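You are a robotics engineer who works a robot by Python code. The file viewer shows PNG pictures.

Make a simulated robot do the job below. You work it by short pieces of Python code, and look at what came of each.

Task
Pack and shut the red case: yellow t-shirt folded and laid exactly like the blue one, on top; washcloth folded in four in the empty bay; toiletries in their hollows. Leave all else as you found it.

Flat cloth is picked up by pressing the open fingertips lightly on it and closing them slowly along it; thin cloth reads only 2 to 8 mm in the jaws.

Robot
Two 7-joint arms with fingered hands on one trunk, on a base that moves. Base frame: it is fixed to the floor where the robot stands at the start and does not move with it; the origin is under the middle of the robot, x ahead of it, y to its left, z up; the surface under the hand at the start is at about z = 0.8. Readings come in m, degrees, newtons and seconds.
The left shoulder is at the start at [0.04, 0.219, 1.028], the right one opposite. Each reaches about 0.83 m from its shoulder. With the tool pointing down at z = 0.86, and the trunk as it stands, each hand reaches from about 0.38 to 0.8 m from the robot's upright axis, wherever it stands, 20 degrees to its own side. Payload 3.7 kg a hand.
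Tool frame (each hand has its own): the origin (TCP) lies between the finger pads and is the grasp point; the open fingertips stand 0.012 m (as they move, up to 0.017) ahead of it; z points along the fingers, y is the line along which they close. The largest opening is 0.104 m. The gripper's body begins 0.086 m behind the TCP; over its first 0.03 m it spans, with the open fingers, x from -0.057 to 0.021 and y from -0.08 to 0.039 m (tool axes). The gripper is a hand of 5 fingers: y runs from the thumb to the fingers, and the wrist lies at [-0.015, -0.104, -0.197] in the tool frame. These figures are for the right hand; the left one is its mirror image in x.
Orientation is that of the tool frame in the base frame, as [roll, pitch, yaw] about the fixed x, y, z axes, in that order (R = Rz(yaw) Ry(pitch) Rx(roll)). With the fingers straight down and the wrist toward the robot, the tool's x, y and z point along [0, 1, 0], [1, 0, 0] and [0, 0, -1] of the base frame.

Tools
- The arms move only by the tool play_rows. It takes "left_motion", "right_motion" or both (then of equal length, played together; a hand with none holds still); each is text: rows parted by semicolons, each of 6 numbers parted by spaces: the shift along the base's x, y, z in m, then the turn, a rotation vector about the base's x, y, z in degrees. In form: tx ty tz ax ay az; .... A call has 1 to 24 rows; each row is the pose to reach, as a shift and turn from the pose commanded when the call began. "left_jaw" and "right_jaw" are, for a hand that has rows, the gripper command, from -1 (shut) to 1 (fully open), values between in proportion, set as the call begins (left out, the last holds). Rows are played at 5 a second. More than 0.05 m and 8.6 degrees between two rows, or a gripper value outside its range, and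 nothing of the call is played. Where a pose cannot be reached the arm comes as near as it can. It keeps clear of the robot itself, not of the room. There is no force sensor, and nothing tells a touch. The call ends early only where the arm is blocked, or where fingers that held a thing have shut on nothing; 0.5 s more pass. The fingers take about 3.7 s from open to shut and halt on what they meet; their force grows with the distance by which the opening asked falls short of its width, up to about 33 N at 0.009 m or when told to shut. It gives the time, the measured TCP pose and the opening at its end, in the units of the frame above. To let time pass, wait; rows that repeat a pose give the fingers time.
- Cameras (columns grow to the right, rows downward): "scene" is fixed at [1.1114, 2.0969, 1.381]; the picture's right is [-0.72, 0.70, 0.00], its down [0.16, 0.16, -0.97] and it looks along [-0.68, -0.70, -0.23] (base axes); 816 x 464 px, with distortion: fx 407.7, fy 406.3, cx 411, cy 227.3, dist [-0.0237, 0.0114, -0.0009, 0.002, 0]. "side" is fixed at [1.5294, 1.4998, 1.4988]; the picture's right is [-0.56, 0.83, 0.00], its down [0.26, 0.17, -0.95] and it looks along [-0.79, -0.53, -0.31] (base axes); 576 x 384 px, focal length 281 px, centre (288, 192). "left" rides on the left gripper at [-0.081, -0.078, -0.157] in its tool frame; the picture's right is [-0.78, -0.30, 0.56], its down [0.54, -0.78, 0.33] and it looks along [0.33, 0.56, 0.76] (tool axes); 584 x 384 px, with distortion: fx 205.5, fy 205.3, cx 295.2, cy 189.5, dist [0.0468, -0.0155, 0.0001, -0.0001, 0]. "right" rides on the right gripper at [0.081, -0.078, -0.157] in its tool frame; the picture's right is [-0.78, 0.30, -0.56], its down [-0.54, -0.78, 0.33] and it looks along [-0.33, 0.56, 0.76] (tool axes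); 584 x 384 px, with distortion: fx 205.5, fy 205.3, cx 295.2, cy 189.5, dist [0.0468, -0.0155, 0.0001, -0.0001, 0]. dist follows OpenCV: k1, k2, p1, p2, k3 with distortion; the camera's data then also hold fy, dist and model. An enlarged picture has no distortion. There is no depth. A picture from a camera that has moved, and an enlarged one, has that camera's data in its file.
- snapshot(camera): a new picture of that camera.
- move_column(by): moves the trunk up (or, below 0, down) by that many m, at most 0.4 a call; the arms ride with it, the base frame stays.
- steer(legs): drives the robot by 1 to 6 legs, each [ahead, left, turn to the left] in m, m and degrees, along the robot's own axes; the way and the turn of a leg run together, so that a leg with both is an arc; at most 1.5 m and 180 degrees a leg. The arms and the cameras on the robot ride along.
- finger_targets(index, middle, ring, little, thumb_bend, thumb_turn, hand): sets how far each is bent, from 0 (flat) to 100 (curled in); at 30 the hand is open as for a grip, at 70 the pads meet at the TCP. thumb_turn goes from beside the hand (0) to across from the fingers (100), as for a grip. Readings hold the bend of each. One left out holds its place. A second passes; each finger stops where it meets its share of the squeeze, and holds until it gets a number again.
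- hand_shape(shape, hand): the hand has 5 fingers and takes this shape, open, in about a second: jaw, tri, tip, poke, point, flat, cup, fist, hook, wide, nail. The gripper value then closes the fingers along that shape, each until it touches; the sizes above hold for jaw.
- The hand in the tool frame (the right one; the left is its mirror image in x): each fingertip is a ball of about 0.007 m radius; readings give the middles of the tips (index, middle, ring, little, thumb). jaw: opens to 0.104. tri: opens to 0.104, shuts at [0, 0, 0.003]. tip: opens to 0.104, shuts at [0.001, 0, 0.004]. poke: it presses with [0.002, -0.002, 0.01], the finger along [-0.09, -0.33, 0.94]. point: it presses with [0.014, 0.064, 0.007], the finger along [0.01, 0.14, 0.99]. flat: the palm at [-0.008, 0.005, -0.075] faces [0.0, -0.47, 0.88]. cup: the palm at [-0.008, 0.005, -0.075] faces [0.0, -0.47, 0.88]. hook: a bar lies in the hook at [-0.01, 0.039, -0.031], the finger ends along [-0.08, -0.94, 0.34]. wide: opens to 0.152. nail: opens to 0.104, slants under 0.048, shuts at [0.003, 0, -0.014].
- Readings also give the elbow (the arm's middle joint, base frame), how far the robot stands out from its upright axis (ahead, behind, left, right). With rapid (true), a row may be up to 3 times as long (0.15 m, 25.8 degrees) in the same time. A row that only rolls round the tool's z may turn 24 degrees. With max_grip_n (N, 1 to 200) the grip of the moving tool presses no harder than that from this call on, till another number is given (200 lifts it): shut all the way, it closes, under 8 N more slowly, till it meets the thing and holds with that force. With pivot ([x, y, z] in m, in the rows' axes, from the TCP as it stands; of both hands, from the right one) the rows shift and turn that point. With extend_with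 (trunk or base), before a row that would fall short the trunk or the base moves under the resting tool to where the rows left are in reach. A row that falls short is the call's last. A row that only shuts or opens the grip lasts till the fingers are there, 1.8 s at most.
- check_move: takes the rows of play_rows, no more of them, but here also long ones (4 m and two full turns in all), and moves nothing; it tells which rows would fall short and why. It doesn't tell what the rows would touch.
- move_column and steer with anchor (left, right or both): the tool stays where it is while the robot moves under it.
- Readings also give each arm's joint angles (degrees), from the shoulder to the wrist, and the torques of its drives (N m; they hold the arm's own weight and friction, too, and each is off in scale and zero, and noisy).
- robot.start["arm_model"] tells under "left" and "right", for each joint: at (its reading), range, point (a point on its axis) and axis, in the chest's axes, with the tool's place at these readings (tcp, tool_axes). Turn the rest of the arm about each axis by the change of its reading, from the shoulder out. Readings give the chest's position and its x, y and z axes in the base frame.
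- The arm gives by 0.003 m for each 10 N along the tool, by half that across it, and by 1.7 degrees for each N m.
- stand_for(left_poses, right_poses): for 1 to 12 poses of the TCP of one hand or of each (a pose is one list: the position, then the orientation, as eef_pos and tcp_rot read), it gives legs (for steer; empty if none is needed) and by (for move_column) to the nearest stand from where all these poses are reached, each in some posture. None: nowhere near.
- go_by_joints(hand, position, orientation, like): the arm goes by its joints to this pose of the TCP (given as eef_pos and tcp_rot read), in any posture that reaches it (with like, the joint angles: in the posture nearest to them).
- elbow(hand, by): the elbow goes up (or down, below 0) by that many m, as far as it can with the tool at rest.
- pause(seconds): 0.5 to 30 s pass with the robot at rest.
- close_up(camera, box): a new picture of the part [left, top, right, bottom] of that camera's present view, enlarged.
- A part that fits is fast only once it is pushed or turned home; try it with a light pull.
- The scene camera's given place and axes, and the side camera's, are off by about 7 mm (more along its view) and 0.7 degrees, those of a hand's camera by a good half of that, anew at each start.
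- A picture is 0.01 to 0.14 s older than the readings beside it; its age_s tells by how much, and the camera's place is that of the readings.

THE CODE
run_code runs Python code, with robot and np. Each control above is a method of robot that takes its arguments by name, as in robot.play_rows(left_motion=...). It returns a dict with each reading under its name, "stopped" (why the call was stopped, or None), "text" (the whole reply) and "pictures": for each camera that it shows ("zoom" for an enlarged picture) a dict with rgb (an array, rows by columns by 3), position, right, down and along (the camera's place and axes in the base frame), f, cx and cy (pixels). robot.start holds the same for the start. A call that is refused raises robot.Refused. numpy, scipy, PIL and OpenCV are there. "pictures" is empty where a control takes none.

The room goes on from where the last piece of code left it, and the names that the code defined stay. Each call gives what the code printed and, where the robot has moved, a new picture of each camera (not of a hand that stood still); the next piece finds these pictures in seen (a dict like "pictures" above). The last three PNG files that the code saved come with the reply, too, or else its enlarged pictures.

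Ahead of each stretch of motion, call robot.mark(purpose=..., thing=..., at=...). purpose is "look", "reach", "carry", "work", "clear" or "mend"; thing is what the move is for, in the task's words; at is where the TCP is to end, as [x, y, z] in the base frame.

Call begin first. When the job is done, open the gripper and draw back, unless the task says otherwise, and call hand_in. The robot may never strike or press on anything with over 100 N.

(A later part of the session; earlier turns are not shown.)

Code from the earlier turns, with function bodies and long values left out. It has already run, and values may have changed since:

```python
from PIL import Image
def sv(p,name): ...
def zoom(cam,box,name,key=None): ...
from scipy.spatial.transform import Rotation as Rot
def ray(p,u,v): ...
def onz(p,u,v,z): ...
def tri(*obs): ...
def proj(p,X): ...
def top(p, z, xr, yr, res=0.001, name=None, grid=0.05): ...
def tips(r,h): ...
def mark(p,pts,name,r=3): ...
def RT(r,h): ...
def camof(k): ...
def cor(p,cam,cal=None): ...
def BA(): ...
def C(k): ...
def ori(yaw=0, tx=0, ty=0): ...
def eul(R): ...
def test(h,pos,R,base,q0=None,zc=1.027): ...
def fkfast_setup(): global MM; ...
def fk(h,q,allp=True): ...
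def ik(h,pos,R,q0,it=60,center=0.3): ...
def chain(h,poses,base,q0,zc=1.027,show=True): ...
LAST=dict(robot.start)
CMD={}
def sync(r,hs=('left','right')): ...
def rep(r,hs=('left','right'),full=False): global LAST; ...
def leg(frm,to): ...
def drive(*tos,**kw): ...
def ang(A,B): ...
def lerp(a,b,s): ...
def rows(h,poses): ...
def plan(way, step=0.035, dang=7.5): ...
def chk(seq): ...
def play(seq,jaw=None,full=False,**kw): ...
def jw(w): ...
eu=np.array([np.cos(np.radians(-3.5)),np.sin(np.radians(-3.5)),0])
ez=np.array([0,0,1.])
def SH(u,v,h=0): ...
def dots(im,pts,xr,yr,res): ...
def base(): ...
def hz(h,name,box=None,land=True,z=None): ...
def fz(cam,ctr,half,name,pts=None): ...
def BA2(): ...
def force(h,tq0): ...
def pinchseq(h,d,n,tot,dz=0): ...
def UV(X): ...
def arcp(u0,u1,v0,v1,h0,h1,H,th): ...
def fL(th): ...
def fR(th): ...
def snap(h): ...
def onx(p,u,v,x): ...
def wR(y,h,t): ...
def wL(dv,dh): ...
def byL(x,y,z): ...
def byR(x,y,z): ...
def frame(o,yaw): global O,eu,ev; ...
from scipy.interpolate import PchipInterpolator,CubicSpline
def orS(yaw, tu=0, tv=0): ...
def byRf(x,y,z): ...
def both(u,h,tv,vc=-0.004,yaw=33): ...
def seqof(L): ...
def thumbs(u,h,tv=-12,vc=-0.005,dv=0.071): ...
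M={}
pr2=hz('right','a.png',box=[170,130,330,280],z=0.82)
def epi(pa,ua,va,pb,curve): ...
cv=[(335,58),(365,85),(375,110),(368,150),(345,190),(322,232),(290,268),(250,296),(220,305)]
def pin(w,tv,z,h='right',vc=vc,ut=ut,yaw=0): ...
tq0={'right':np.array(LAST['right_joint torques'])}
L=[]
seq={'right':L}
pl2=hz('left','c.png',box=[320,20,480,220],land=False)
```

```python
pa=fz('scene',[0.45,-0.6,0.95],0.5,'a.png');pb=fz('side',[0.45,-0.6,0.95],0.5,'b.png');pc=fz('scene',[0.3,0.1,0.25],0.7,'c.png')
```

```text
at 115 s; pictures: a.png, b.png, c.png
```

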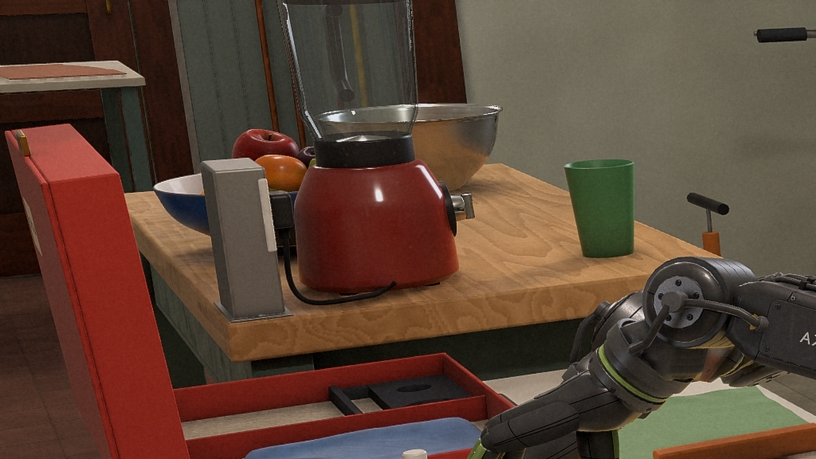

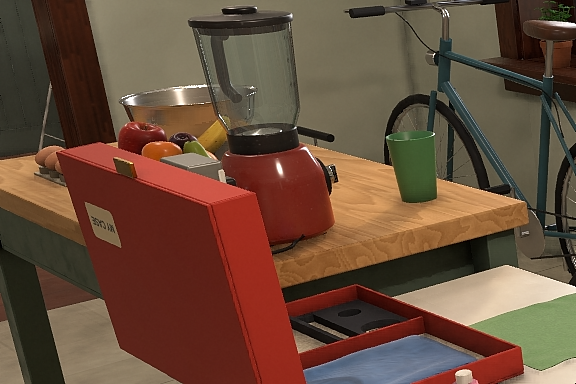

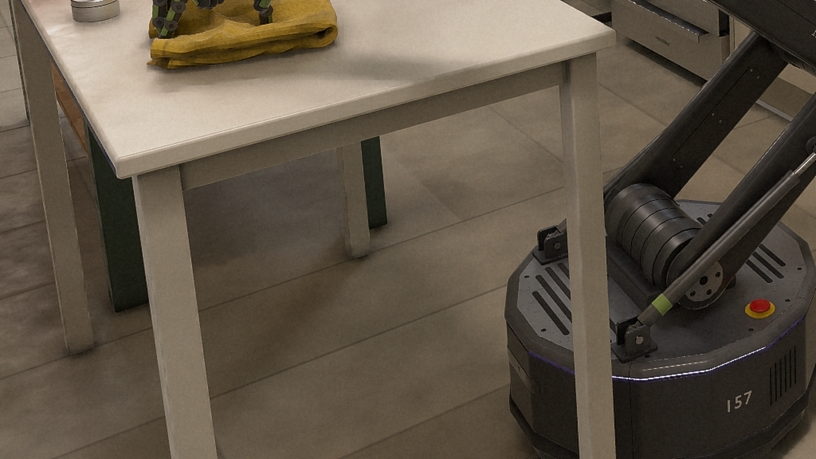

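```python
print('cup top',tri((pa,599,163),(pb,410,135)))
print('cup base',tri((pa,608,252),(pb,419,197)))
print('block corner',tri((C('zs'),496,124),(pb,526,203)))
print('knob',tri((pa,470,205),(pb,336,174)))
print('lid top L outer',tri((pa,48,183),(pb,211,207)),'lid top L inner',tri((pa,119,175),(pb,256,193)))
print('lid top R outer',tri((pa,5,132),(pb,57,152)),'lid top R inner',tri((pa,71,124),(pb,102,143)))
print('latch',tri((pa,22,142),(pb,125,168)))
print('lid low L outer',tri((C('s1'),85,324),(C('d1'),142,264)),'inner',tri((C('s1'),187,303),(C('d1'),196,241)))
print('leg NR foot',onz(pc,352,258,0),onz(pc,370,254,0),'block leg',onz(pc,368,229,0),onz(pc,387,224,0))
for z in(0.22,0.25): print('base rim',[np.round(np.linalg.norm(onz(pc,u,v,z)[:2]-np.array(base()[:2])),3) for u,v in((505,292),(520,345),(615,380),(690,378),(760,352),(810,300))])
for z in (0.89,0.9,0.91): print(z,onz(pa,232,336,z),onz(pa,590,296,z))
```

```text
cup top (array([ 0.2302, -0.5714,  1.0182]), [0.0006, 0.0006])
cup base (array([ 0.2296, -0.5724,  0.8989]), [0.0, 0.0])
block corner (array([ 0.1326, -0.387 ,  0.8924]), [0.0007, 0.0007])
knob (array([ 0.3986, -0.5403,  0.9837]), [0.001, 0.001])
lid top L outer (array([0.8836, 0.0657, 1.1292]), [0.001, 0.001]) lid top L inner (array([0.8341, 0.0686, 1.1332]), [0.0007, 0.0007])
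lid top R outer (array([ 0.8594, -0.3852,  1.1291]), [0.0005, 0.0005]) lid top R inner (array([ 0.8055, -0.3815,  1.1326]), [0.0003, 0.0003])
latch (array([ 0.8719, -0.1597,  1.1412]), [0.0006, 0.0006])
lid low L outer (array([0.8644, 0.0627, 0.8393]), [0.0002, 0.0002]) inner (array([0.8133, 0.0689, 0.844 ]), [0.0011, 0.0011])
leg NR foot [ 0.2622 -0.3128  0.    ] [ 0.2288 -0.3024  0.    ] block leg [ 0.1898 -0.4062  0.    ] [ 0.1511 -0.3986  0.    ]
base rim [np.float64(0.264), np.float64(0.255), np.float64(0.248), np.float64(0.253), np.float64(0.25), np.float64(0.25)]
base rim [np.float64(0.256), np.float64(0.276), np.float64(0.288), np.float64(0.295), np.float64(0.285), np.float64(0.263)]
0.89 [ 0.6934 -0.3817  0.89  ] [ 0.3325 -0.3403  0.89  ]
0.9 [ 0.7019 -0.3317  0.9   ] [ 0.3483 -0.2911  0.9   ]
0.91 [ 0.7105 -0.2816  0.91  ] [ 0.3641 -0.2419  0.91  ]
at 115 s; pictures: none, as the robot has not moved
```

```python
pR,RR=CMD['right'];pL,RL=CMD['left']
robot.mark(purpose='reach',thing='yellow t-shirt',at=SH(0.385,0.072,0.02).tolist())
seq=plan({'right':[(pR+0.03*ez,RR),(pR+0.065*ez+0.005*eu,ori(-5)),(np.array([0.695,0.42,0.905]),ori(32))],'left':[(pL,RL),(pL+[-0.03,0,0],ori(-55)),(np.array([0.585,0.585,0.905]),ori(-88))]},step=[0.012,0.02,0.03]);chk(seq)
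r=play(seq,jaw={'left':jw(0.046)})
r=drive((0.105,0.45,12),anchor='both')
pd=fz('side',[0.64,0.44,0.83],0.2,'a.png');ps=fz('scene',[0.64,0.44,0.83],0.2,'b.png')
pl=snap('left');pr=snap('right')
Image.fromarray(np.hstack([top(q,0.82,(0.48,0.8),(0.3,0.6),0.0007,None,grid=0.025) for q in(pl,pr)])).save('c.png')
```

```text
every row is in reach
left fingertips at the last pose, as now bent (base frame): [[0.58, 0.56, 0.901], [0.597, 0.56, 0.901], [0.614, 0.56, 0.905], [0.629, 0.559, 0.917], [0.584, 0.611, 0.902]]
right fingertips at the last pose, as now bent (base frame): [[0.741, 0.456, 0.902], [0.751, 0.442, 0.901], [0.76, 0.428, 0.905], [0.766, 0.414, 0.924], [0.648, 0.392, 0.903]]
t 118.8 stopped None base [0.0572, 0.524, -9.0] chest [0.0616, 0.5228, 1.0309]
  right [0.6955 0.4204 0.9047] d [ 0.5  0.4 -0.3] da 0.1 w 0.1018 q [83, 8, -56, 57, 64, -75, 0] tq [18.08, -0.89, 6.26, 2.67, 0.35, 0.56, -0.05]
  left [0.585  0.5854 0.9046] d [ 0.   0.4 -0.4] da 0.3 w 0.0437 q [83, 43, -65, 88, 105, -79, -35] tq [14.61, -1.31, 7.75, 1.49, 0.38, 0.73, 0.01]
legs [[0.0461, -0.0756, 21.0]]
t 122.5 stopped None base [0.1082, 0.448, 12.4] chest [0.1097, 0.4475, 1.0299]
  left [0.5847 0.5852 0.9054] d [0. 0. 0.] da 0.0 w 0.0437 q [85, 25, -68, 78, 108, -83, -46] tq [16.35, -2.04, 7.76, 1.23, 0.57, 0.5, -0.08]
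  right [0.6955 0.4207 0.905 ] d [0. 0. 0.] da 0.0 w 0.1018 q [74, 36, -52, 95, 60, -86, 28] tq [15.03, 0.02, 7.17, 1.56, -0.08, 0.54, -0.15]
at 122 s; pictures: scene, right, left, side, a.png, b.png, c.png
```

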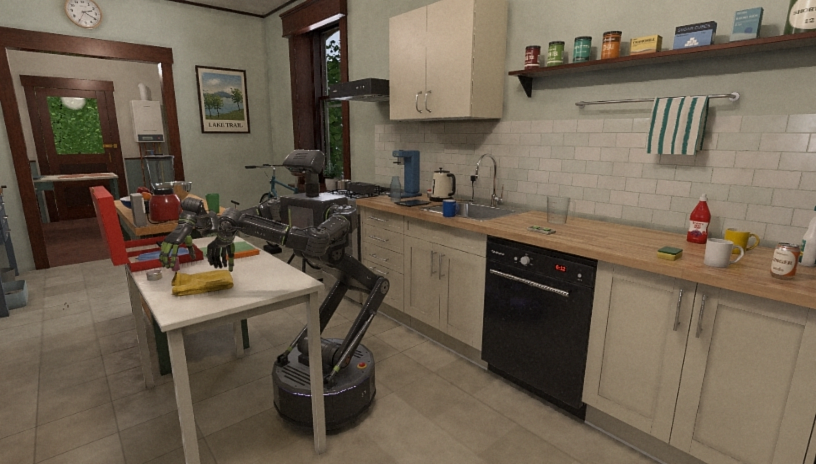

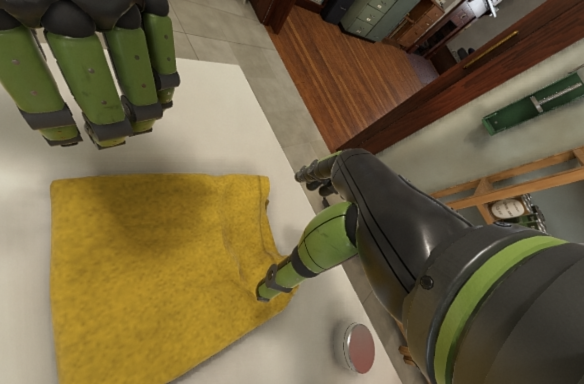

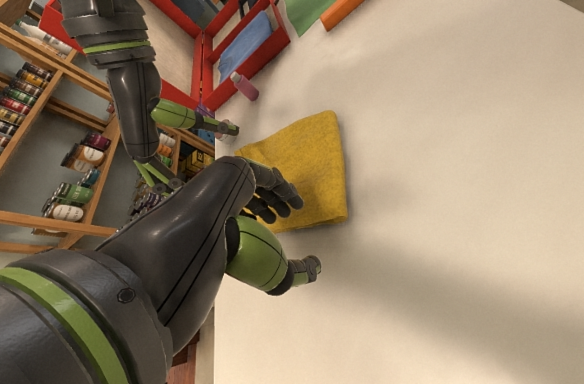

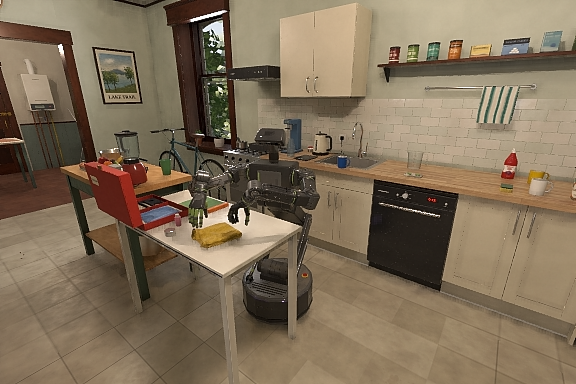

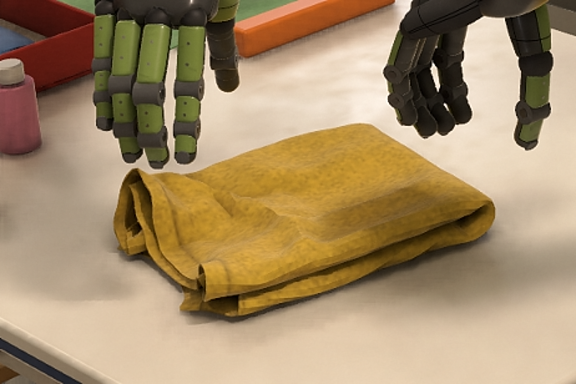

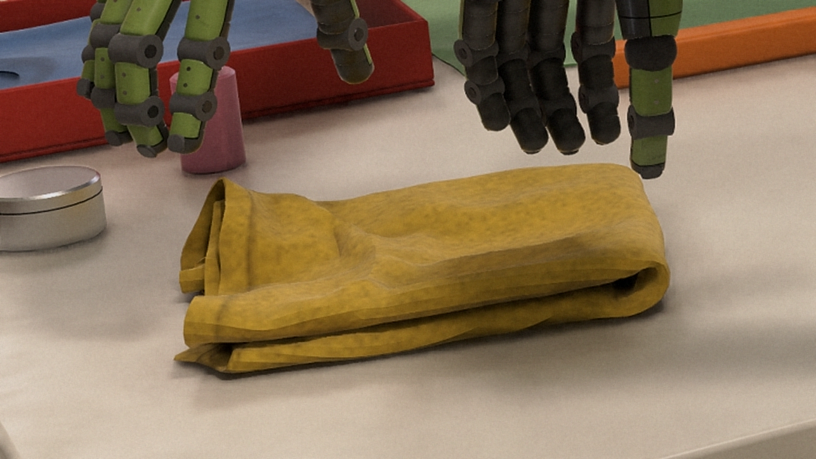

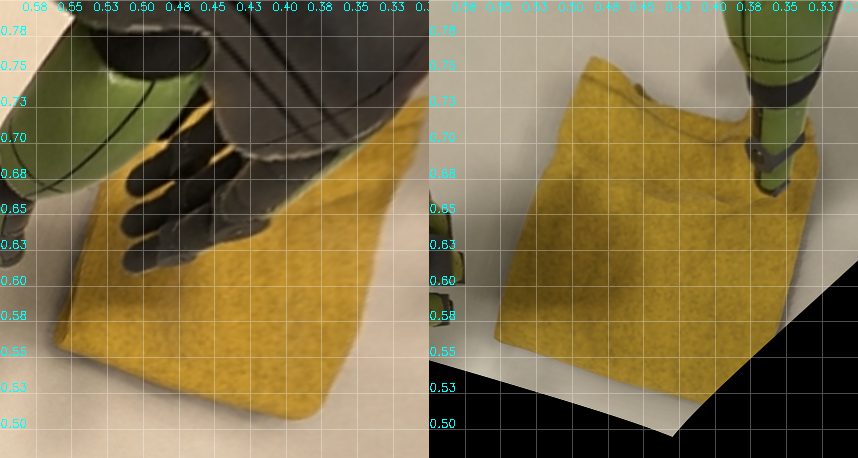

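```python
for n,o in {'low shoulder':[(pd,239,316),(ps,228,372)],'upper hem corner':[(pd,206,299),(ps,187,345)],'crease L':[(pd,494,212),(ps,669,278),(pl,347,219),(pr,52,182)],'colL':[(pd,180,309),(ps,174,359)],'tent':[(pd,135,168),(ps,222,179)]}.items():
    X,e=tri(*o);M[n]=X;print(n,X,UV(X),e)
frame((0.749-0.44*np.cos(np.radians(-15.5)),0.412-0.44*np.sin(np.radians(-15.5))),-15.5)
for n in('low shoulder','upper hem corner','crease L','colL'):print(n,UV(M[n]))
print([np.round(UV(onz(pd,u,v,0.803)),3).tolist() for u,v in((239,314),(300,297),(360,274),(430,250),(485,232))])
```

```text
low shoulder [0.7448 0.5023 0.8024] [0.4144 0.0867 0.0044] [0.0004, 0.0004]
upper hem corner [0.7563 0.4856 0.8146] [0.4295 0.0732 0.0166] [0.0007, 0.0007]
crease L [0.5613 0.5574 0.8147] [0.2231 0.0964 0.0167] [0.0009, 0.0015, 0.0027, 0.002]
colL [0.7565 0.4583 0.7991] [0.4362 0.0467 0.0011] [0.0004, 0.0004]
tent [0.7018 0.3527 0.8502] [ 0.4083 -0.0688  0.0522] [0.0005, 0.0005]
low shoulder [0.4118 0.0859 0.0044]
upper hem corner [0.4273 0.0729 0.0166]
crease L [0.2203 0.09   0.0167]
colL [0.4348 0.0466 0.0011]
[[0.411, 0.084, 0.005], [0.37, 0.089, 0.005], [0.325, 0.087, 0.005], [0.272, 0.089, 0.005], [0.23, 0.091, 0.005]]
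at 122 s; pictures: none, as the robot has not moved
```

```python
def edgepose(h,u,vin,w,tilt,zout):
    # inner tip at v=vin; outer tip (toward +v) at told height zout; tilt<0 lowers the outer tip
    R=orS(90 if h=='right' else -90,tilt);d=w+0.0145
    o=np.array([0,d/2*(1 if h=='right' else -1),0.0035]);i=o*[1,-1,1]
    Pin=SH(u,vin,0);T=Pin-R@i;T[2]=zout-(R@o)[2]
    return (T,R)
EP={'right':dict(u=0.385,vin=0.038,w=0.048),'left':dict(u=0.260,vin=0.044,w=0.044)}
def ep(h,z,tilt=-10): return edgepose(h,EP[h]['u'],EP[h]['vin'],EP[h]['w'],tilt,z)
seq=plan({'right':[ep('right',0.875),ep('right',0.838)],'left':[ep('left',0.875),ep('left',0.84)]},step=[0.02,0.012],dang=6);chk(seq)
r=play(seq,jaw={'right':jw(0.048),'left':jw(0.044)})
tq0={h:np.array(LAST[h+'_joint torques']) for h in('left','right')}
pr=hz('right','a.png',z=0.803);pl=hz('left','b.png',z=0.803);ps=fz('scene',[0.64,0.48,0.85],0.2,'c.png')
print([np.round(UV(x),3).tolist() for x in np.vstack([tips(LAST,'left')[[0,1,4]],tips(LAST,'right')[[0,1,4]]])])
```

```text
every row is in reach
left fingertips at the last pose, as now bent (base frame): [[0.581, 0.504, 0.849], [0.598, 0.5, 0.849], [0.614, 0.496, 0.853], [0.628, 0.491, 0.866], [0.603, 0.561, 0.84]]
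right fingertips at the last pose, as now bent (base frame): [[0.724, 0.552, 0.834], [0.74, 0.547, 0.833], [0.757, 0.543, 0.837], [0.771, 0.54, 0.856], [0.699, 0.438, 0.856]]
t 125.8 stopped None base [0.1082, 0.448, 12.4] chest [0.1101, 0.4477, 1.0299]
  right [0.714  0.495  0.8478] d [-0.5  1.4  0.9] da 0.2 w 0.0478 q [77, 17, -56, 61, 75, -85, -26] tq [17.66, -0.36, 6.25, 2.3, 0.44, 0.28, 0.01]
  left [0.5954 0.5312 0.8483] d [ 0.2  0.4 -0.2] da 0.1 w 0.0435 q [77, 13, -65, 62, 113, -88, -70] tq [17.46, -2.42, 6.81, 2.65, 0.86, 0.37, -0.02]
[[0.254, 0.044, 0.052], [0.272, 0.045, 0.052], [0.26, 0.103, 0.043], [0.379, 0.101, 0.04], [0.395, 0.101, 0.04], [0.384, 0.038, 0.052]]
at 126 s; pictures: scene, right, left, side, a.png, b.png, c.png
```

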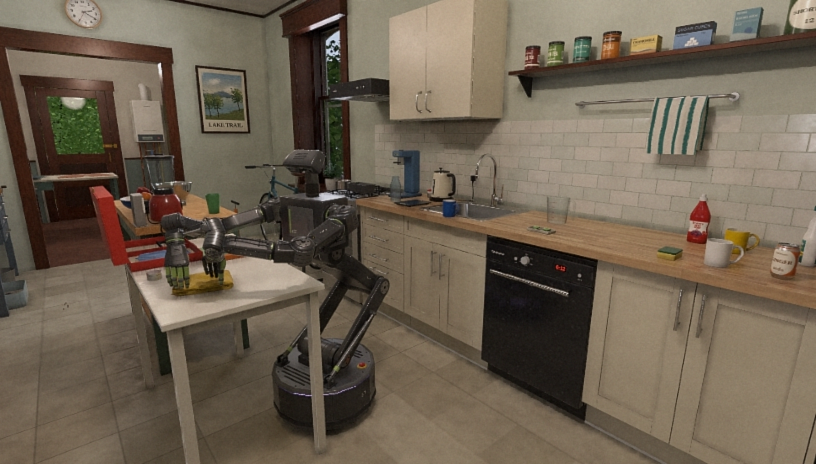

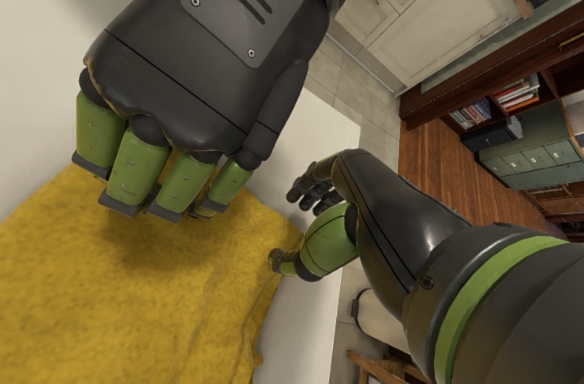

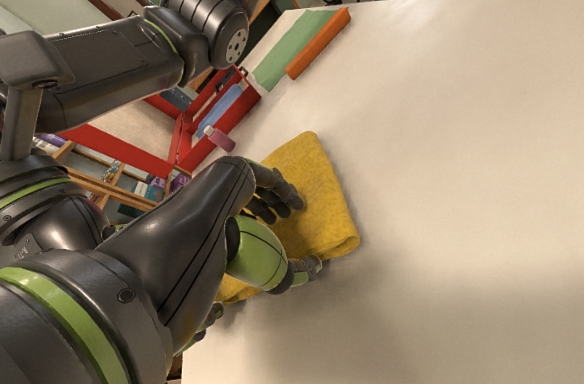

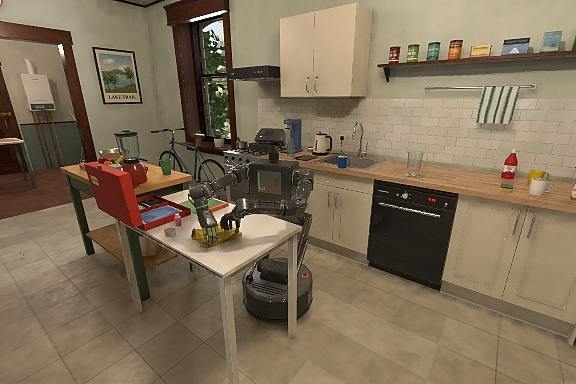

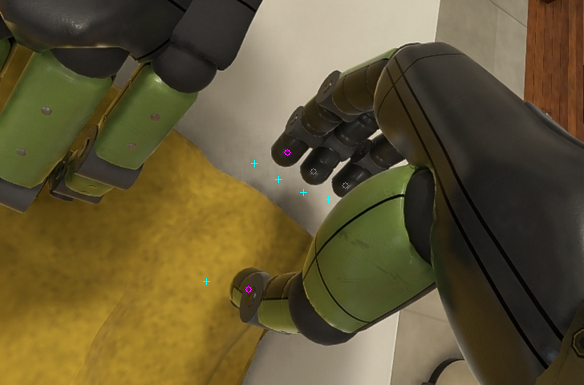

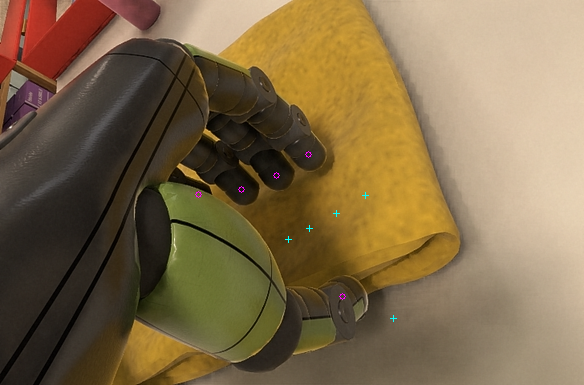

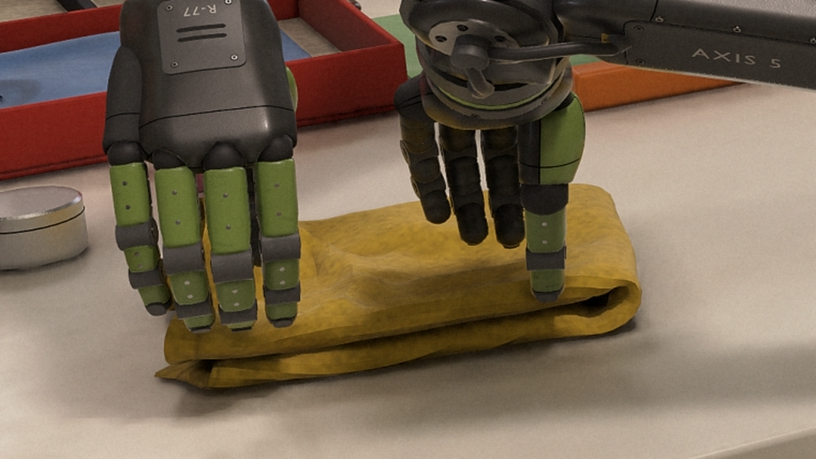

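```python
seq=plan({'right':[ep('right',0.812,-11),ep('right',0.8015,-11)],'left':[ep('left',0.815,-11),ep('left',0.805,-11)]},step=[0.009,0.003])
r=play(seq,full=True)
for h in tq0: print(h,force(h,tq0[h]))
print([np.round(UV(x),4).tolist() for x in np.vstack([tips(LAST,'left')[[0,1,4]],tips(LAST,'right')[[0,1,4]]])])
pr=hz('right','a.png',land=False);pl=hz('left','b.png',land=False);ps=fz('scene',[0.66,0.52,0.82],0.13,'c.png')
```

```text
t 128.5 stopped None base [0.1082, 0.448, 12.4] chest [0.1087, 0.448, 1.03]
  right [0.7143 0.4948 0.812 ] d [-0.2  1.3  1.1] da 0.3 w 0.0478 q [74, 16, -57, 59, 74, -82, -27] tq [16.42, 0.41, 5.77, 3.07, 0.46, 0.31, -0.1]
    bend [52.0, 52.0, 51.0, 52.0, 51.0, 100.0] tips [[0.0055, 0.0313, 0.0042], [-0.0108, 0.0312, 0.0048], [-0.0276, 0.0319, 0.0003], [-0.0439, 0.0346, -0.0113], [0.0003, -0.0329, 0.0033]] elbow [0.5019, 0.233, 0.9578]
  left [0.5953 0.5319 0.8208] d [0.1 1.1 6.8] da 0.4 w 0.0432 q [75, 14, -67, 61, 113, -86, -74] tq [11.42, -2.46, 2.5, 1.57, -0.44, 0.29, -0.2]
    bend [53.0, 53.0, 53.0, 53.0, 53.0, 100.0] tips [[-0.0059, 0.0293, 0.004], [0.0117, 0.0288, 0.0037], [0.0285, 0.03, -0.0004], [0.0425, 0.0326, -0.012], [0.0002, -0.0295, 0.0034]] elbow [0.3841, 0.791, 0.9569]
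left [-0.0662  1.9844 12.9385]
right [0.2094 0.2498 1.5294]
[[0.2539, 0.0449, 0.0243], [0.2715, 0.0455, 0.0246], [0.2601, 0.1028, 0.014], [0.3788, 0.1004, 0.0039], [0.3951, 0.1002, 0.0033], [0.3842, 0.0376, 0.017]]
at 129 s; pictures: scene, right, left, side, a.png, b.png, c.png
```

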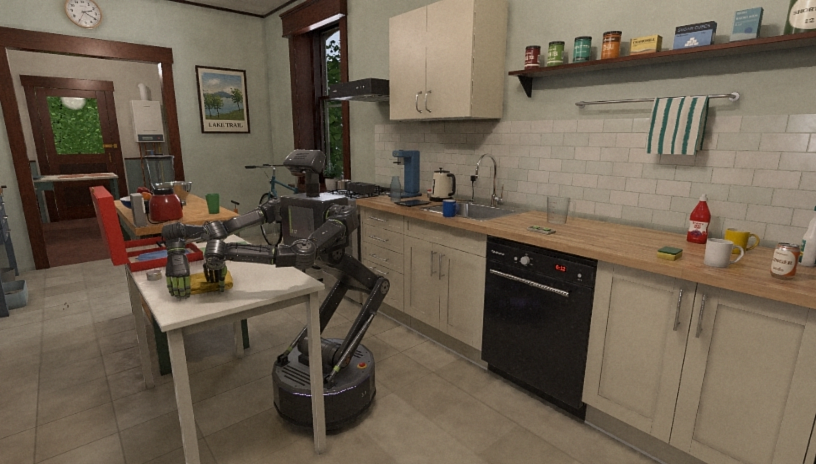

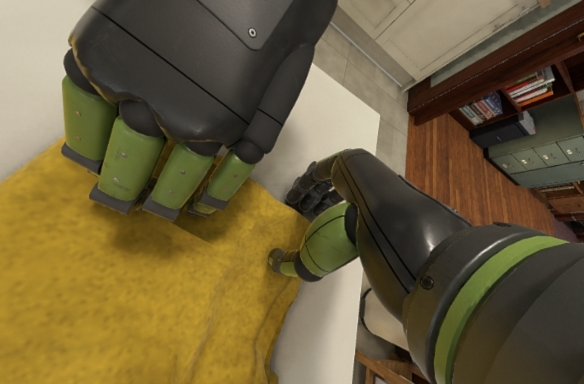

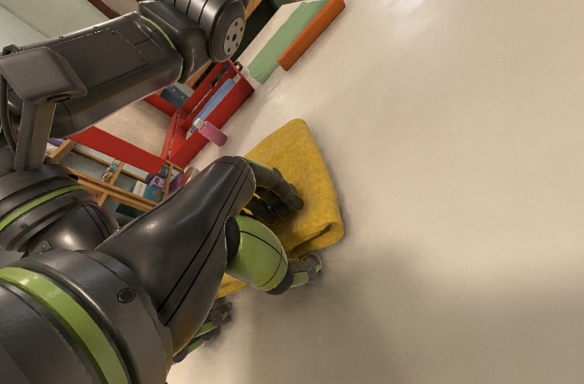

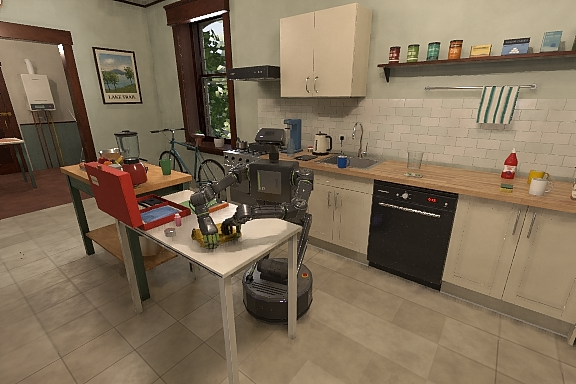

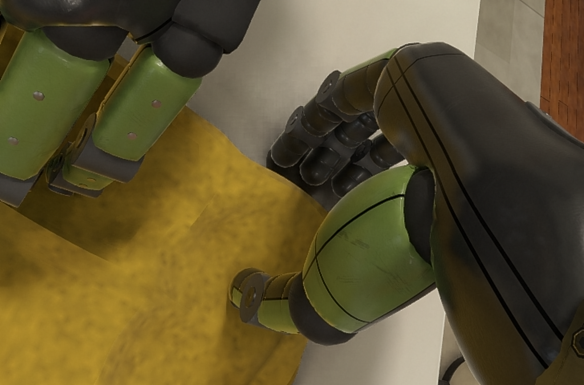

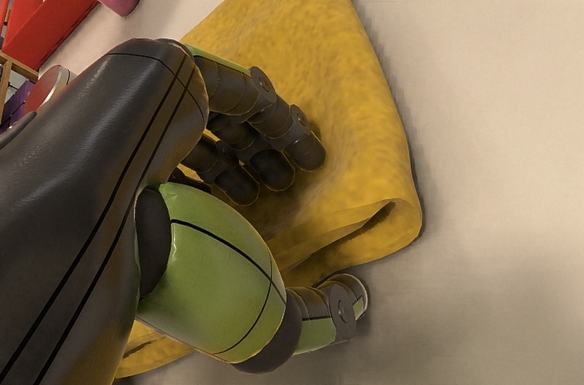

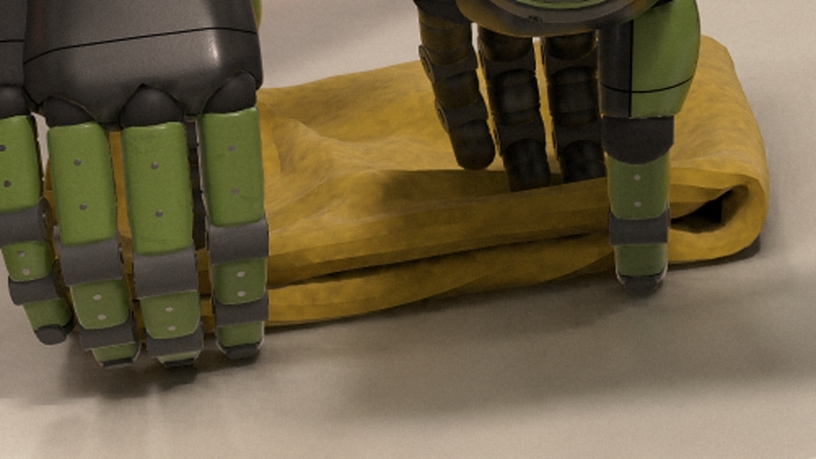

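```python
seq={}
for h,z0 in(('right',0.7995),('left',0.8095)):
    L=[]
    for k in range(1,12):
        w=max(0.004,EP[h]['w']-0.0056*(k-0.3));d=w+0.0145;tilt=-min(30,np.degrees(np.arcsin(min(1,0.012/d))))
        if L: tilt=max(tilt,tp-5)
        tp=tilt
        L.append(edgepose(h,EP[h]['u'],EP[h]['vin'],w,tilt,z0-0.0015*(abs(tilt)-11)/19))
    seq[h]=L
chk(seq)
r=play(seq,jaw={'left':-1,'right':-1},full=True)
for h in tq0: print(h,force(h,tq0[h]))
pr=hz('right','a.png',land=False);pl=hz('left','b.png',land=False);ps=fz('scene',[0.66,0.52,0.82],0.13,'c.png')
```

```text
every row is in reach
left fingertips at the last pose, as now bent (base frame): [[0.577, 0.488, 0.826], [0.593, 0.484, 0.826], [0.61, 0.48, 0.83], [0.626, 0.48, 0.842], [0.596, 0.536, 0.798]]
right fingertips at the last pose, as now bent (base frame): [[0.709, 0.499, 0.787], [0.726, 0.495, 0.787], [0.742, 0.493, 0.79], [0.759, 0.496, 0.8], [0.701, 0.446, 0.82]]
t 131.5 stopped None base [0.1082, 0.448, 12.3] chest [0.1089, 0.448, 1.03]
  right [0.7082 0.4745 0.8092] d [-0.6  1.8  3.5] da 0.2 w 0.0 q [81, 7, -64, 44, 69, -94, -29] tq [15.43, 0.24, 4.09, 1.87, 0.05, 0.31, -0.12]
    bend [70.0, 71.0, 72.0, 72.0, 66.0, 100.0] tips [[0.0068, 0.0025, 0.0035], [-0.0121, 0.0027, 0.0037], [-0.028, -0.0003, 0.0004], [-0.0417, 0.0006, -0.0118], [0.0004, -0.015, 0.0039]] elbow [0.5048, 0.287, 0.9899]
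  left [0.5914 0.5128 0.8219] d [1.5 0.9 6.2] da 0.5 w 0.0 q [67, 12, -58, 54, 123, -87, -82] tq [11.14, -1.63, 2.17, 2.42, -0.7, -0.65, -0.04]
    bend [68.0, 70.0, 71.0, 72.0, 65.0, 100.0] tips [[-0.007, 0.0045, 0.0038], [0.0064, 0.0045, 0.0045], [0.0278, 0.0018, 0.0011], [0.043, 0.0017, -0.0123], [0.0001, -0.0131, 0.0024]] elbow [0.3748, 0.7819, 0.919]
left [ 4.9288  0.3879 11.2802]
right [-0.8475  0.9696  4.8255]
at 133 s; pictures: scene, right, left, side, a.png, b.png, c.png
```

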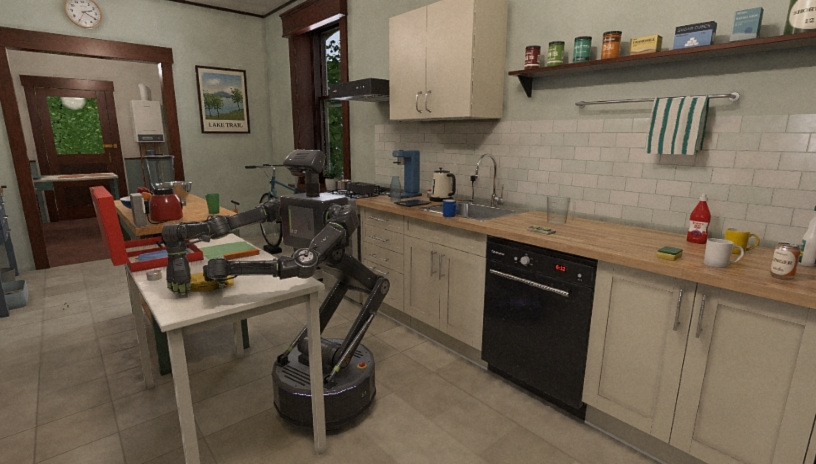

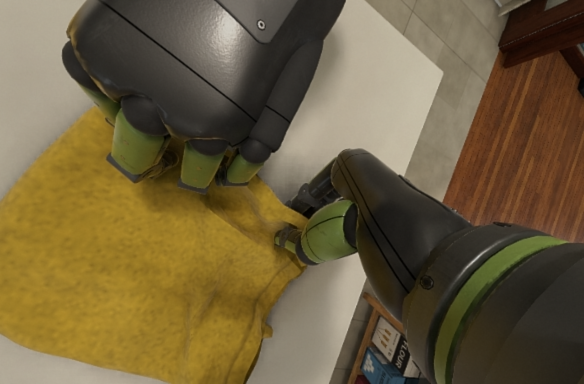

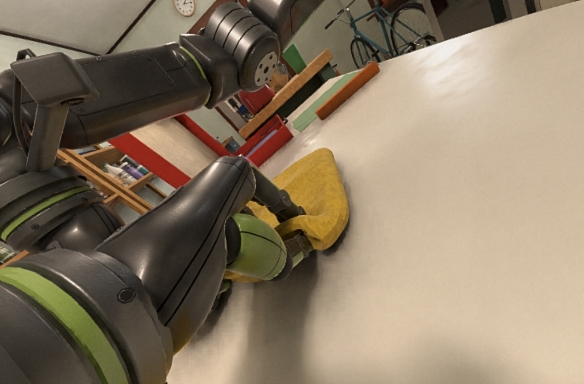

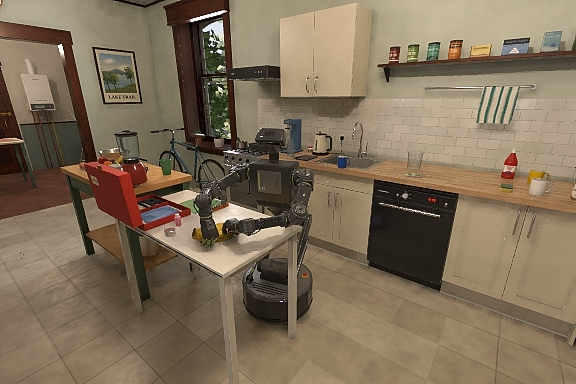

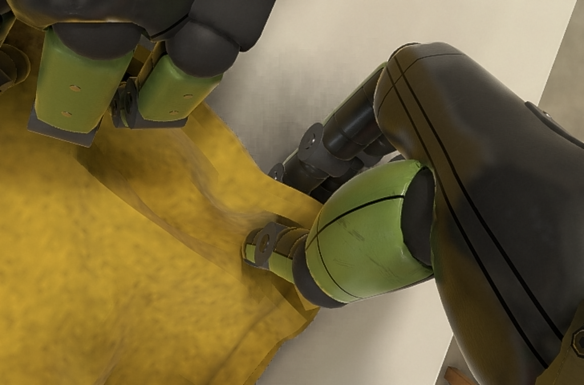

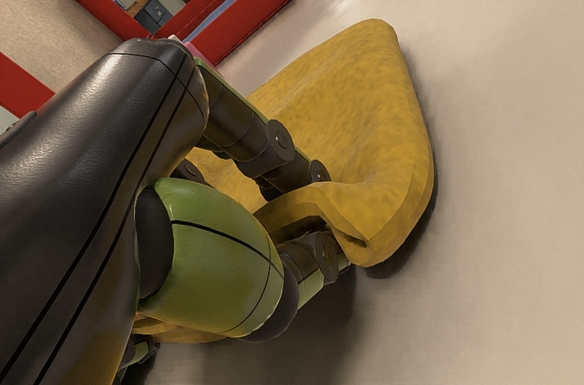

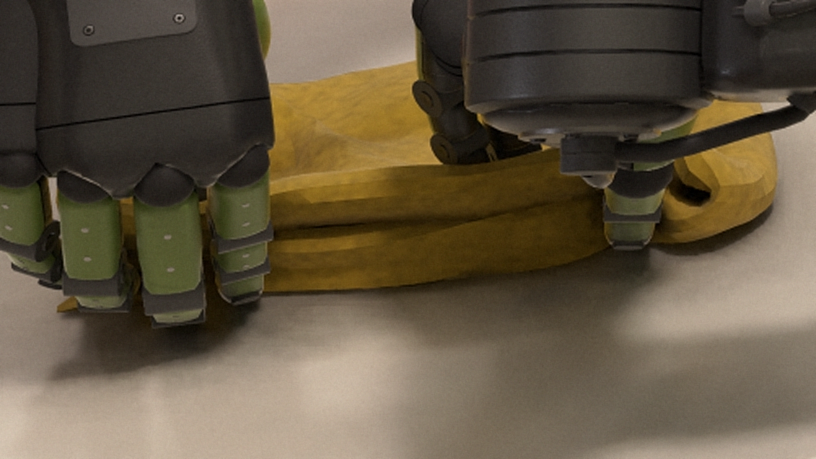

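```python
a=UV(LAST['left_eef_pos']);c=UV(LAST['right_eef_pos']);print(a,c)
pts=np.array([(0,0.0),(-0.008,0.034),(-0.028,0.074),(-0.058,0.108),(-0.093,0.138),(-0.12,0.17)]);cs=CubicSpline(np.linspace(0,1,6),pts);ss=np.linspace(0,1,17)[1:]
seq={'left':[(SH(a[0]-0.001,a[1]+cs(s)[0],a[2]+cs(s)[1]-0.002*s),orS(-90,-30*(1-s)-5*s)) for s in ss],'right':[(SH(c[0]+0.001,c[1]+cs(s)[0],c[2]+cs(s)[1]),orS(90,-30*(1-s)-5*s)) for s in ss]}
chk(seq)
robot.mark(purpose='carry',thing='yellow t-shirt',at=[0.70,-0.095,0.86])
r=play(seq,full=True)
pd=fz('side',[0.63,0.40,0.9],0.2,'a.png');ps=fz('scene',[0.63,0.40,0.9],0.24,'b.png')
```

```text
[0.2612 0.055  0.0239] [0.384  0.0493 0.0112]
every row is in reach
left fingertips at the last pose, as now bent (base frame): [[0.55, 0.395, 0.985], [0.563, 0.392, 0.986], [0.585, 0.391, 0.989], [0.6, 0.386, 1.002], [0.561, 0.411, 0.986]]
right fingertips at the last pose, as now bent (base frame): [[0.671, 0.364, 0.975], [0.688, 0.359, 0.975], [0.704, 0.352, 0.98], [0.718, 0.35, 0.992], [0.672, 0.346, 0.977]]
t 138.6 stopped None base [0.1082, 0.448, 12.4] chest [0.11, 0.4462, 1.0307]
  left [0.5582 0.3975 0.9895] d [-0.2  0.1 -0.4] da 0.4 w 0.0 q [96, -2, -68, 60, 118, -86, -50] tq [15.84, -0.6, 7.09, 1.41, 0.78, 0.33, 0.02]
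    bend [68.0, 70.0, 72.0, 72.0, 65.0, 100.0] tips [[-0.0069, 0.0038, 0.0053], [0.0065, 0.0039, 0.0039], [0.0282, -0.0006, 0.0001], [0.043, 0.0017, -0.0123], [-0.0009, -0.0131, 0.002]] elbow [0.4129, 0.7079, 1.07]
  right [0.6767 0.3585 0.9795] d [-0.4 -0.1  0.3] da 0.2 w 0.0 q [82, 37, -44, 79, 88, -99, -23] tq [14.56, 0.61, 6.33, 1.67, 0.35, 0.47, -0.11]
    bend [68.0, 70.0, 72.0, 72.0, 67.0, 100.0] tips [[0.0069, 0.0059, 0.0052], [-0.0111, 0.0049, 0.0048], [-0.028, -0.0003, 0.0004], [-0.0417, 0.0006, -0.0118], [0.0006, -0.0132, 0.0025]] elbow [0.4859, 0.1201, 1.01]
at 140 s; pictures: scene, right, left, side, a.png, b.png
```

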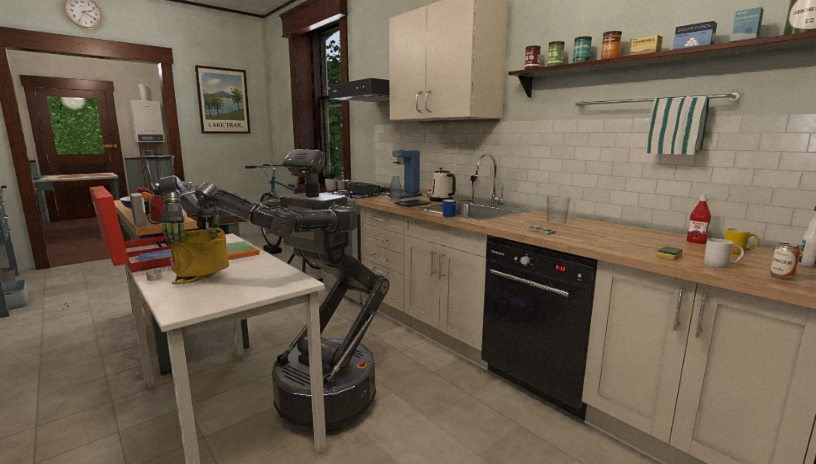

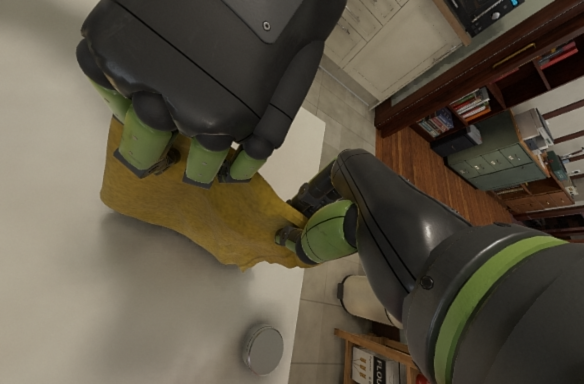

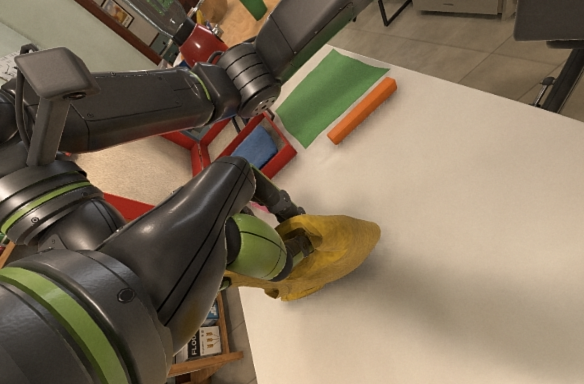

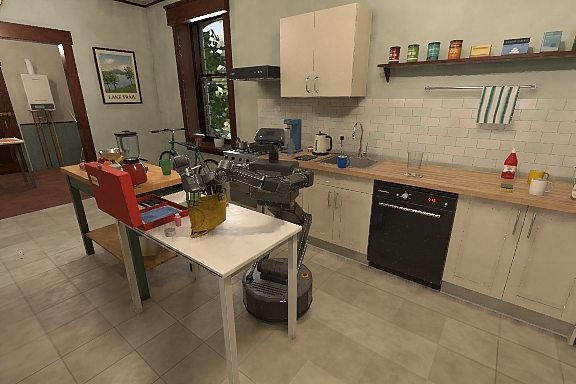

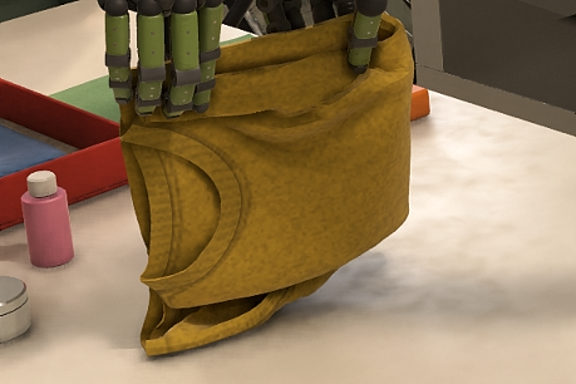

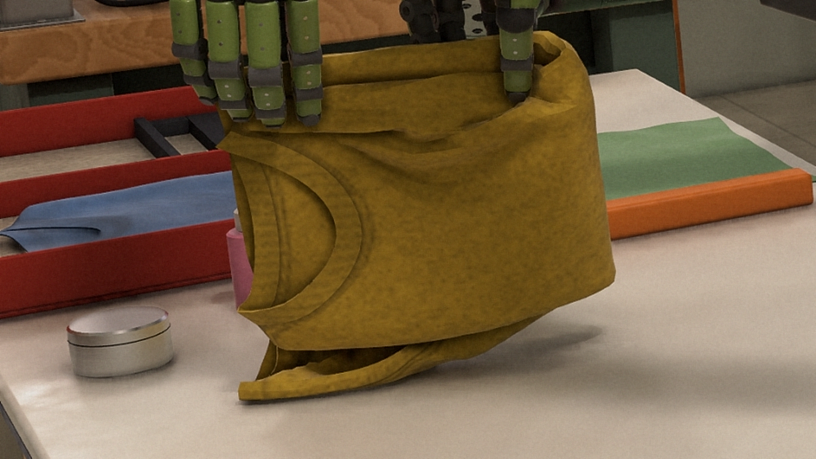

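```python
for n,o in {'hem low':[(pd,147,353),(ps,240,400)],'shoulder low':[(pd,172,306),(ps,280,349)],'crease low':[(pd,409,215),(ps,614,278)],'col low':[(pd,139,278),(ps,237,310)],'col up':[(pd,121,138),(ps,217,147)],'crease top':[(pd,392,17),(ps,552,33)],'hem mid':[(pd,268,316),(ps,430,365)],'merge':[(pd,335,272),(ps,548,310)]}.items():
    X,e=tri(*o);M[n]=X;print(n,X,UV(X),e)
pd2=fz('side',[0.68,0.36,0.87],0.1,'a.png');pr=hz('right','b.png',box=[90,130,340,310],land=False);pl=hz('left','c.png',box=[210,180,400,320],land=False)
```

```text
hem low [0.7217 0.3474 0.8011] [ 0.431  -0.0696  0.0031] [0.001, 0.001]
shoulder low [0.697  0.3474 0.8274] [ 0.4072 -0.0762  0.0294] [0.0005, 0.0005]
crease low [0.5114 0.3905 0.84  ] [ 0.2168 -0.0842  0.042 ] [0.0014, 0.0014]
col low [0.7162 0.3413 0.8554] [ 0.4272 -0.0769  0.0574] [0.0003, 0.0003]
col up [0.7151 0.3391 0.958 ] [ 0.4268 -0.0793  0.16  ] [0.0005, 0.0005]
crease top [0.5483 0.4293 1.0159] [ 0.2419 -0.037   0.2179] [0.0016, 0.0016]
hem mid [0.6166 0.3498 0.7922] [ 0.329  -0.0954 -0.0058] [0.0047, 0.0047]
merge [0.5427 0.3429 0.8034] [ 0.2596 -0.1217  0.0054] [0.0114, 0.0114]
at 143 s; pictures: a.png, b.png, c.png
```

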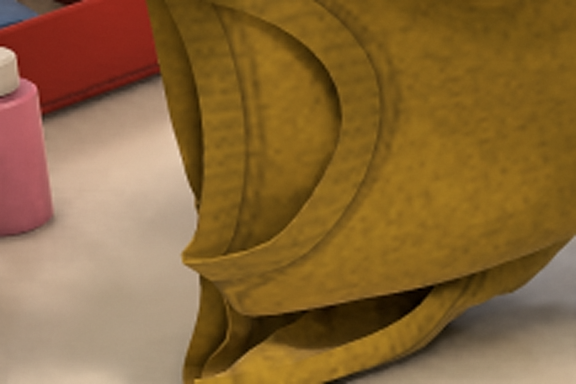

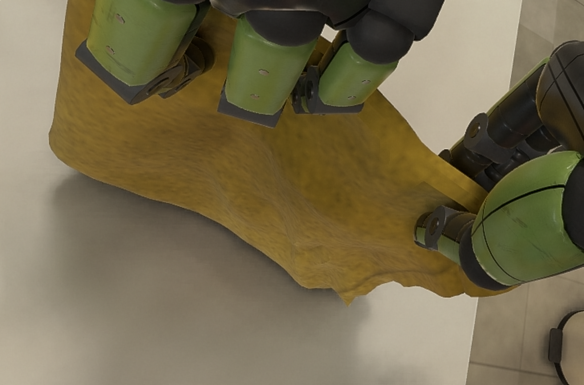

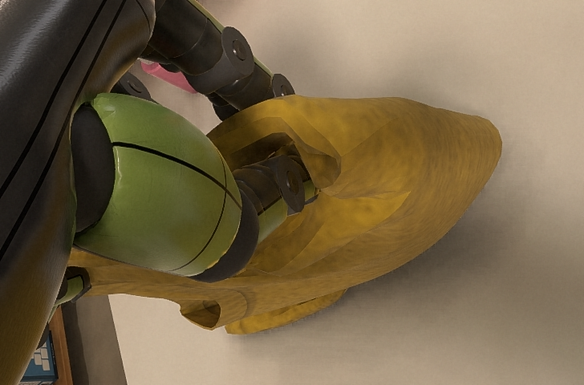

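```python
robot.mark(purpose='mend',thing='yellow t-shirt',at=[0.665,0.52,0.811])
cL,cR=CMD['left'][0].copy(),CMD['right'][0].copy();c0=(cL+cR)/2;half=(cR-cL)/2
pts=np.array([(0,0,0),(-0.002,0.042,-0.008),(-0.005,0.082,-0.03),(-0.008,0.115,-0.062),(-0.011,0.141,-0.10),(-0.014,0.156,-0.136),(-0.016,0.161,-0.166)]);cs=CubicSpline(np.linspace(0,1,7),pts);ss=np.linspace(0,1,17)[1:]
def pair(c,dyaw,tilt,half=half):
    Rz=Rot.from_euler('z',dyaw,degrees=True).as_matrix()
    return {'left':(c-Rz@half,Rz@orS(-90,tilt)),'right':(c+Rz@half,Rz@orS(90,tilt))}
seq=seqof([pair(c0+cs(s),8*min(1,1.5*s),-5-25*s) for s in ss]);print(seq['left'][-1][0],seq['right'][-1][0]);chk(seq)
r=play(seq)
pd=fz('side',[0.62,0.46,0.83],0.2,'a.png');ps=fz('scene',[0.62,0.46,0.83],0.2,'b.png');pr=hz('right','c.png',box=[0,150,380,384],land=False)
```

```text
[0.5402 0.55   0.8239] [0.6632 0.528  0.8132]
every row is in reach
left fingertips at the last pose, as now bent (base frame): [[0.533, 0.546, 0.821], [0.546, 0.545, 0.822], [0.568, 0.548, 0.823], [0.583, 0.549, 0.835], [0.541, 0.561, 0.815]]
right fingertips at the last pose, as now bent (base frame): [[0.656, 0.532, 0.807], [0.674, 0.529, 0.807], [0.69, 0.525, 0.814], [0.705, 0.53, 0.824], [0.66, 0.516, 0.818]]
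t 147.1 stopped None base [0.1082, 0.448, 12.4] chest [0.1086, 0.4487, 1.031]
  left [0.5401 0.5522 0.8266] d [-0.1  2.2  2.7] da 0.3 w 0.0 q [61, 30, -59, 81, 125, -74, -72] tq [11.82, -0.07, 4.76, 3.11, 0.1, -0.2, 0.02]
  right [0.6626 0.5301 0.8151] d [-0.6  2.1  1.9] da 0.2 w 0.0 q [81, 4, -66, 52, 71, -95, -26] tq [15.85, -0.56, 4.73, 1.43, -0.02, -0.05, -0.21]
at 147 s; pictures: scene, right, left, side, a.png, b.png, c.png
```

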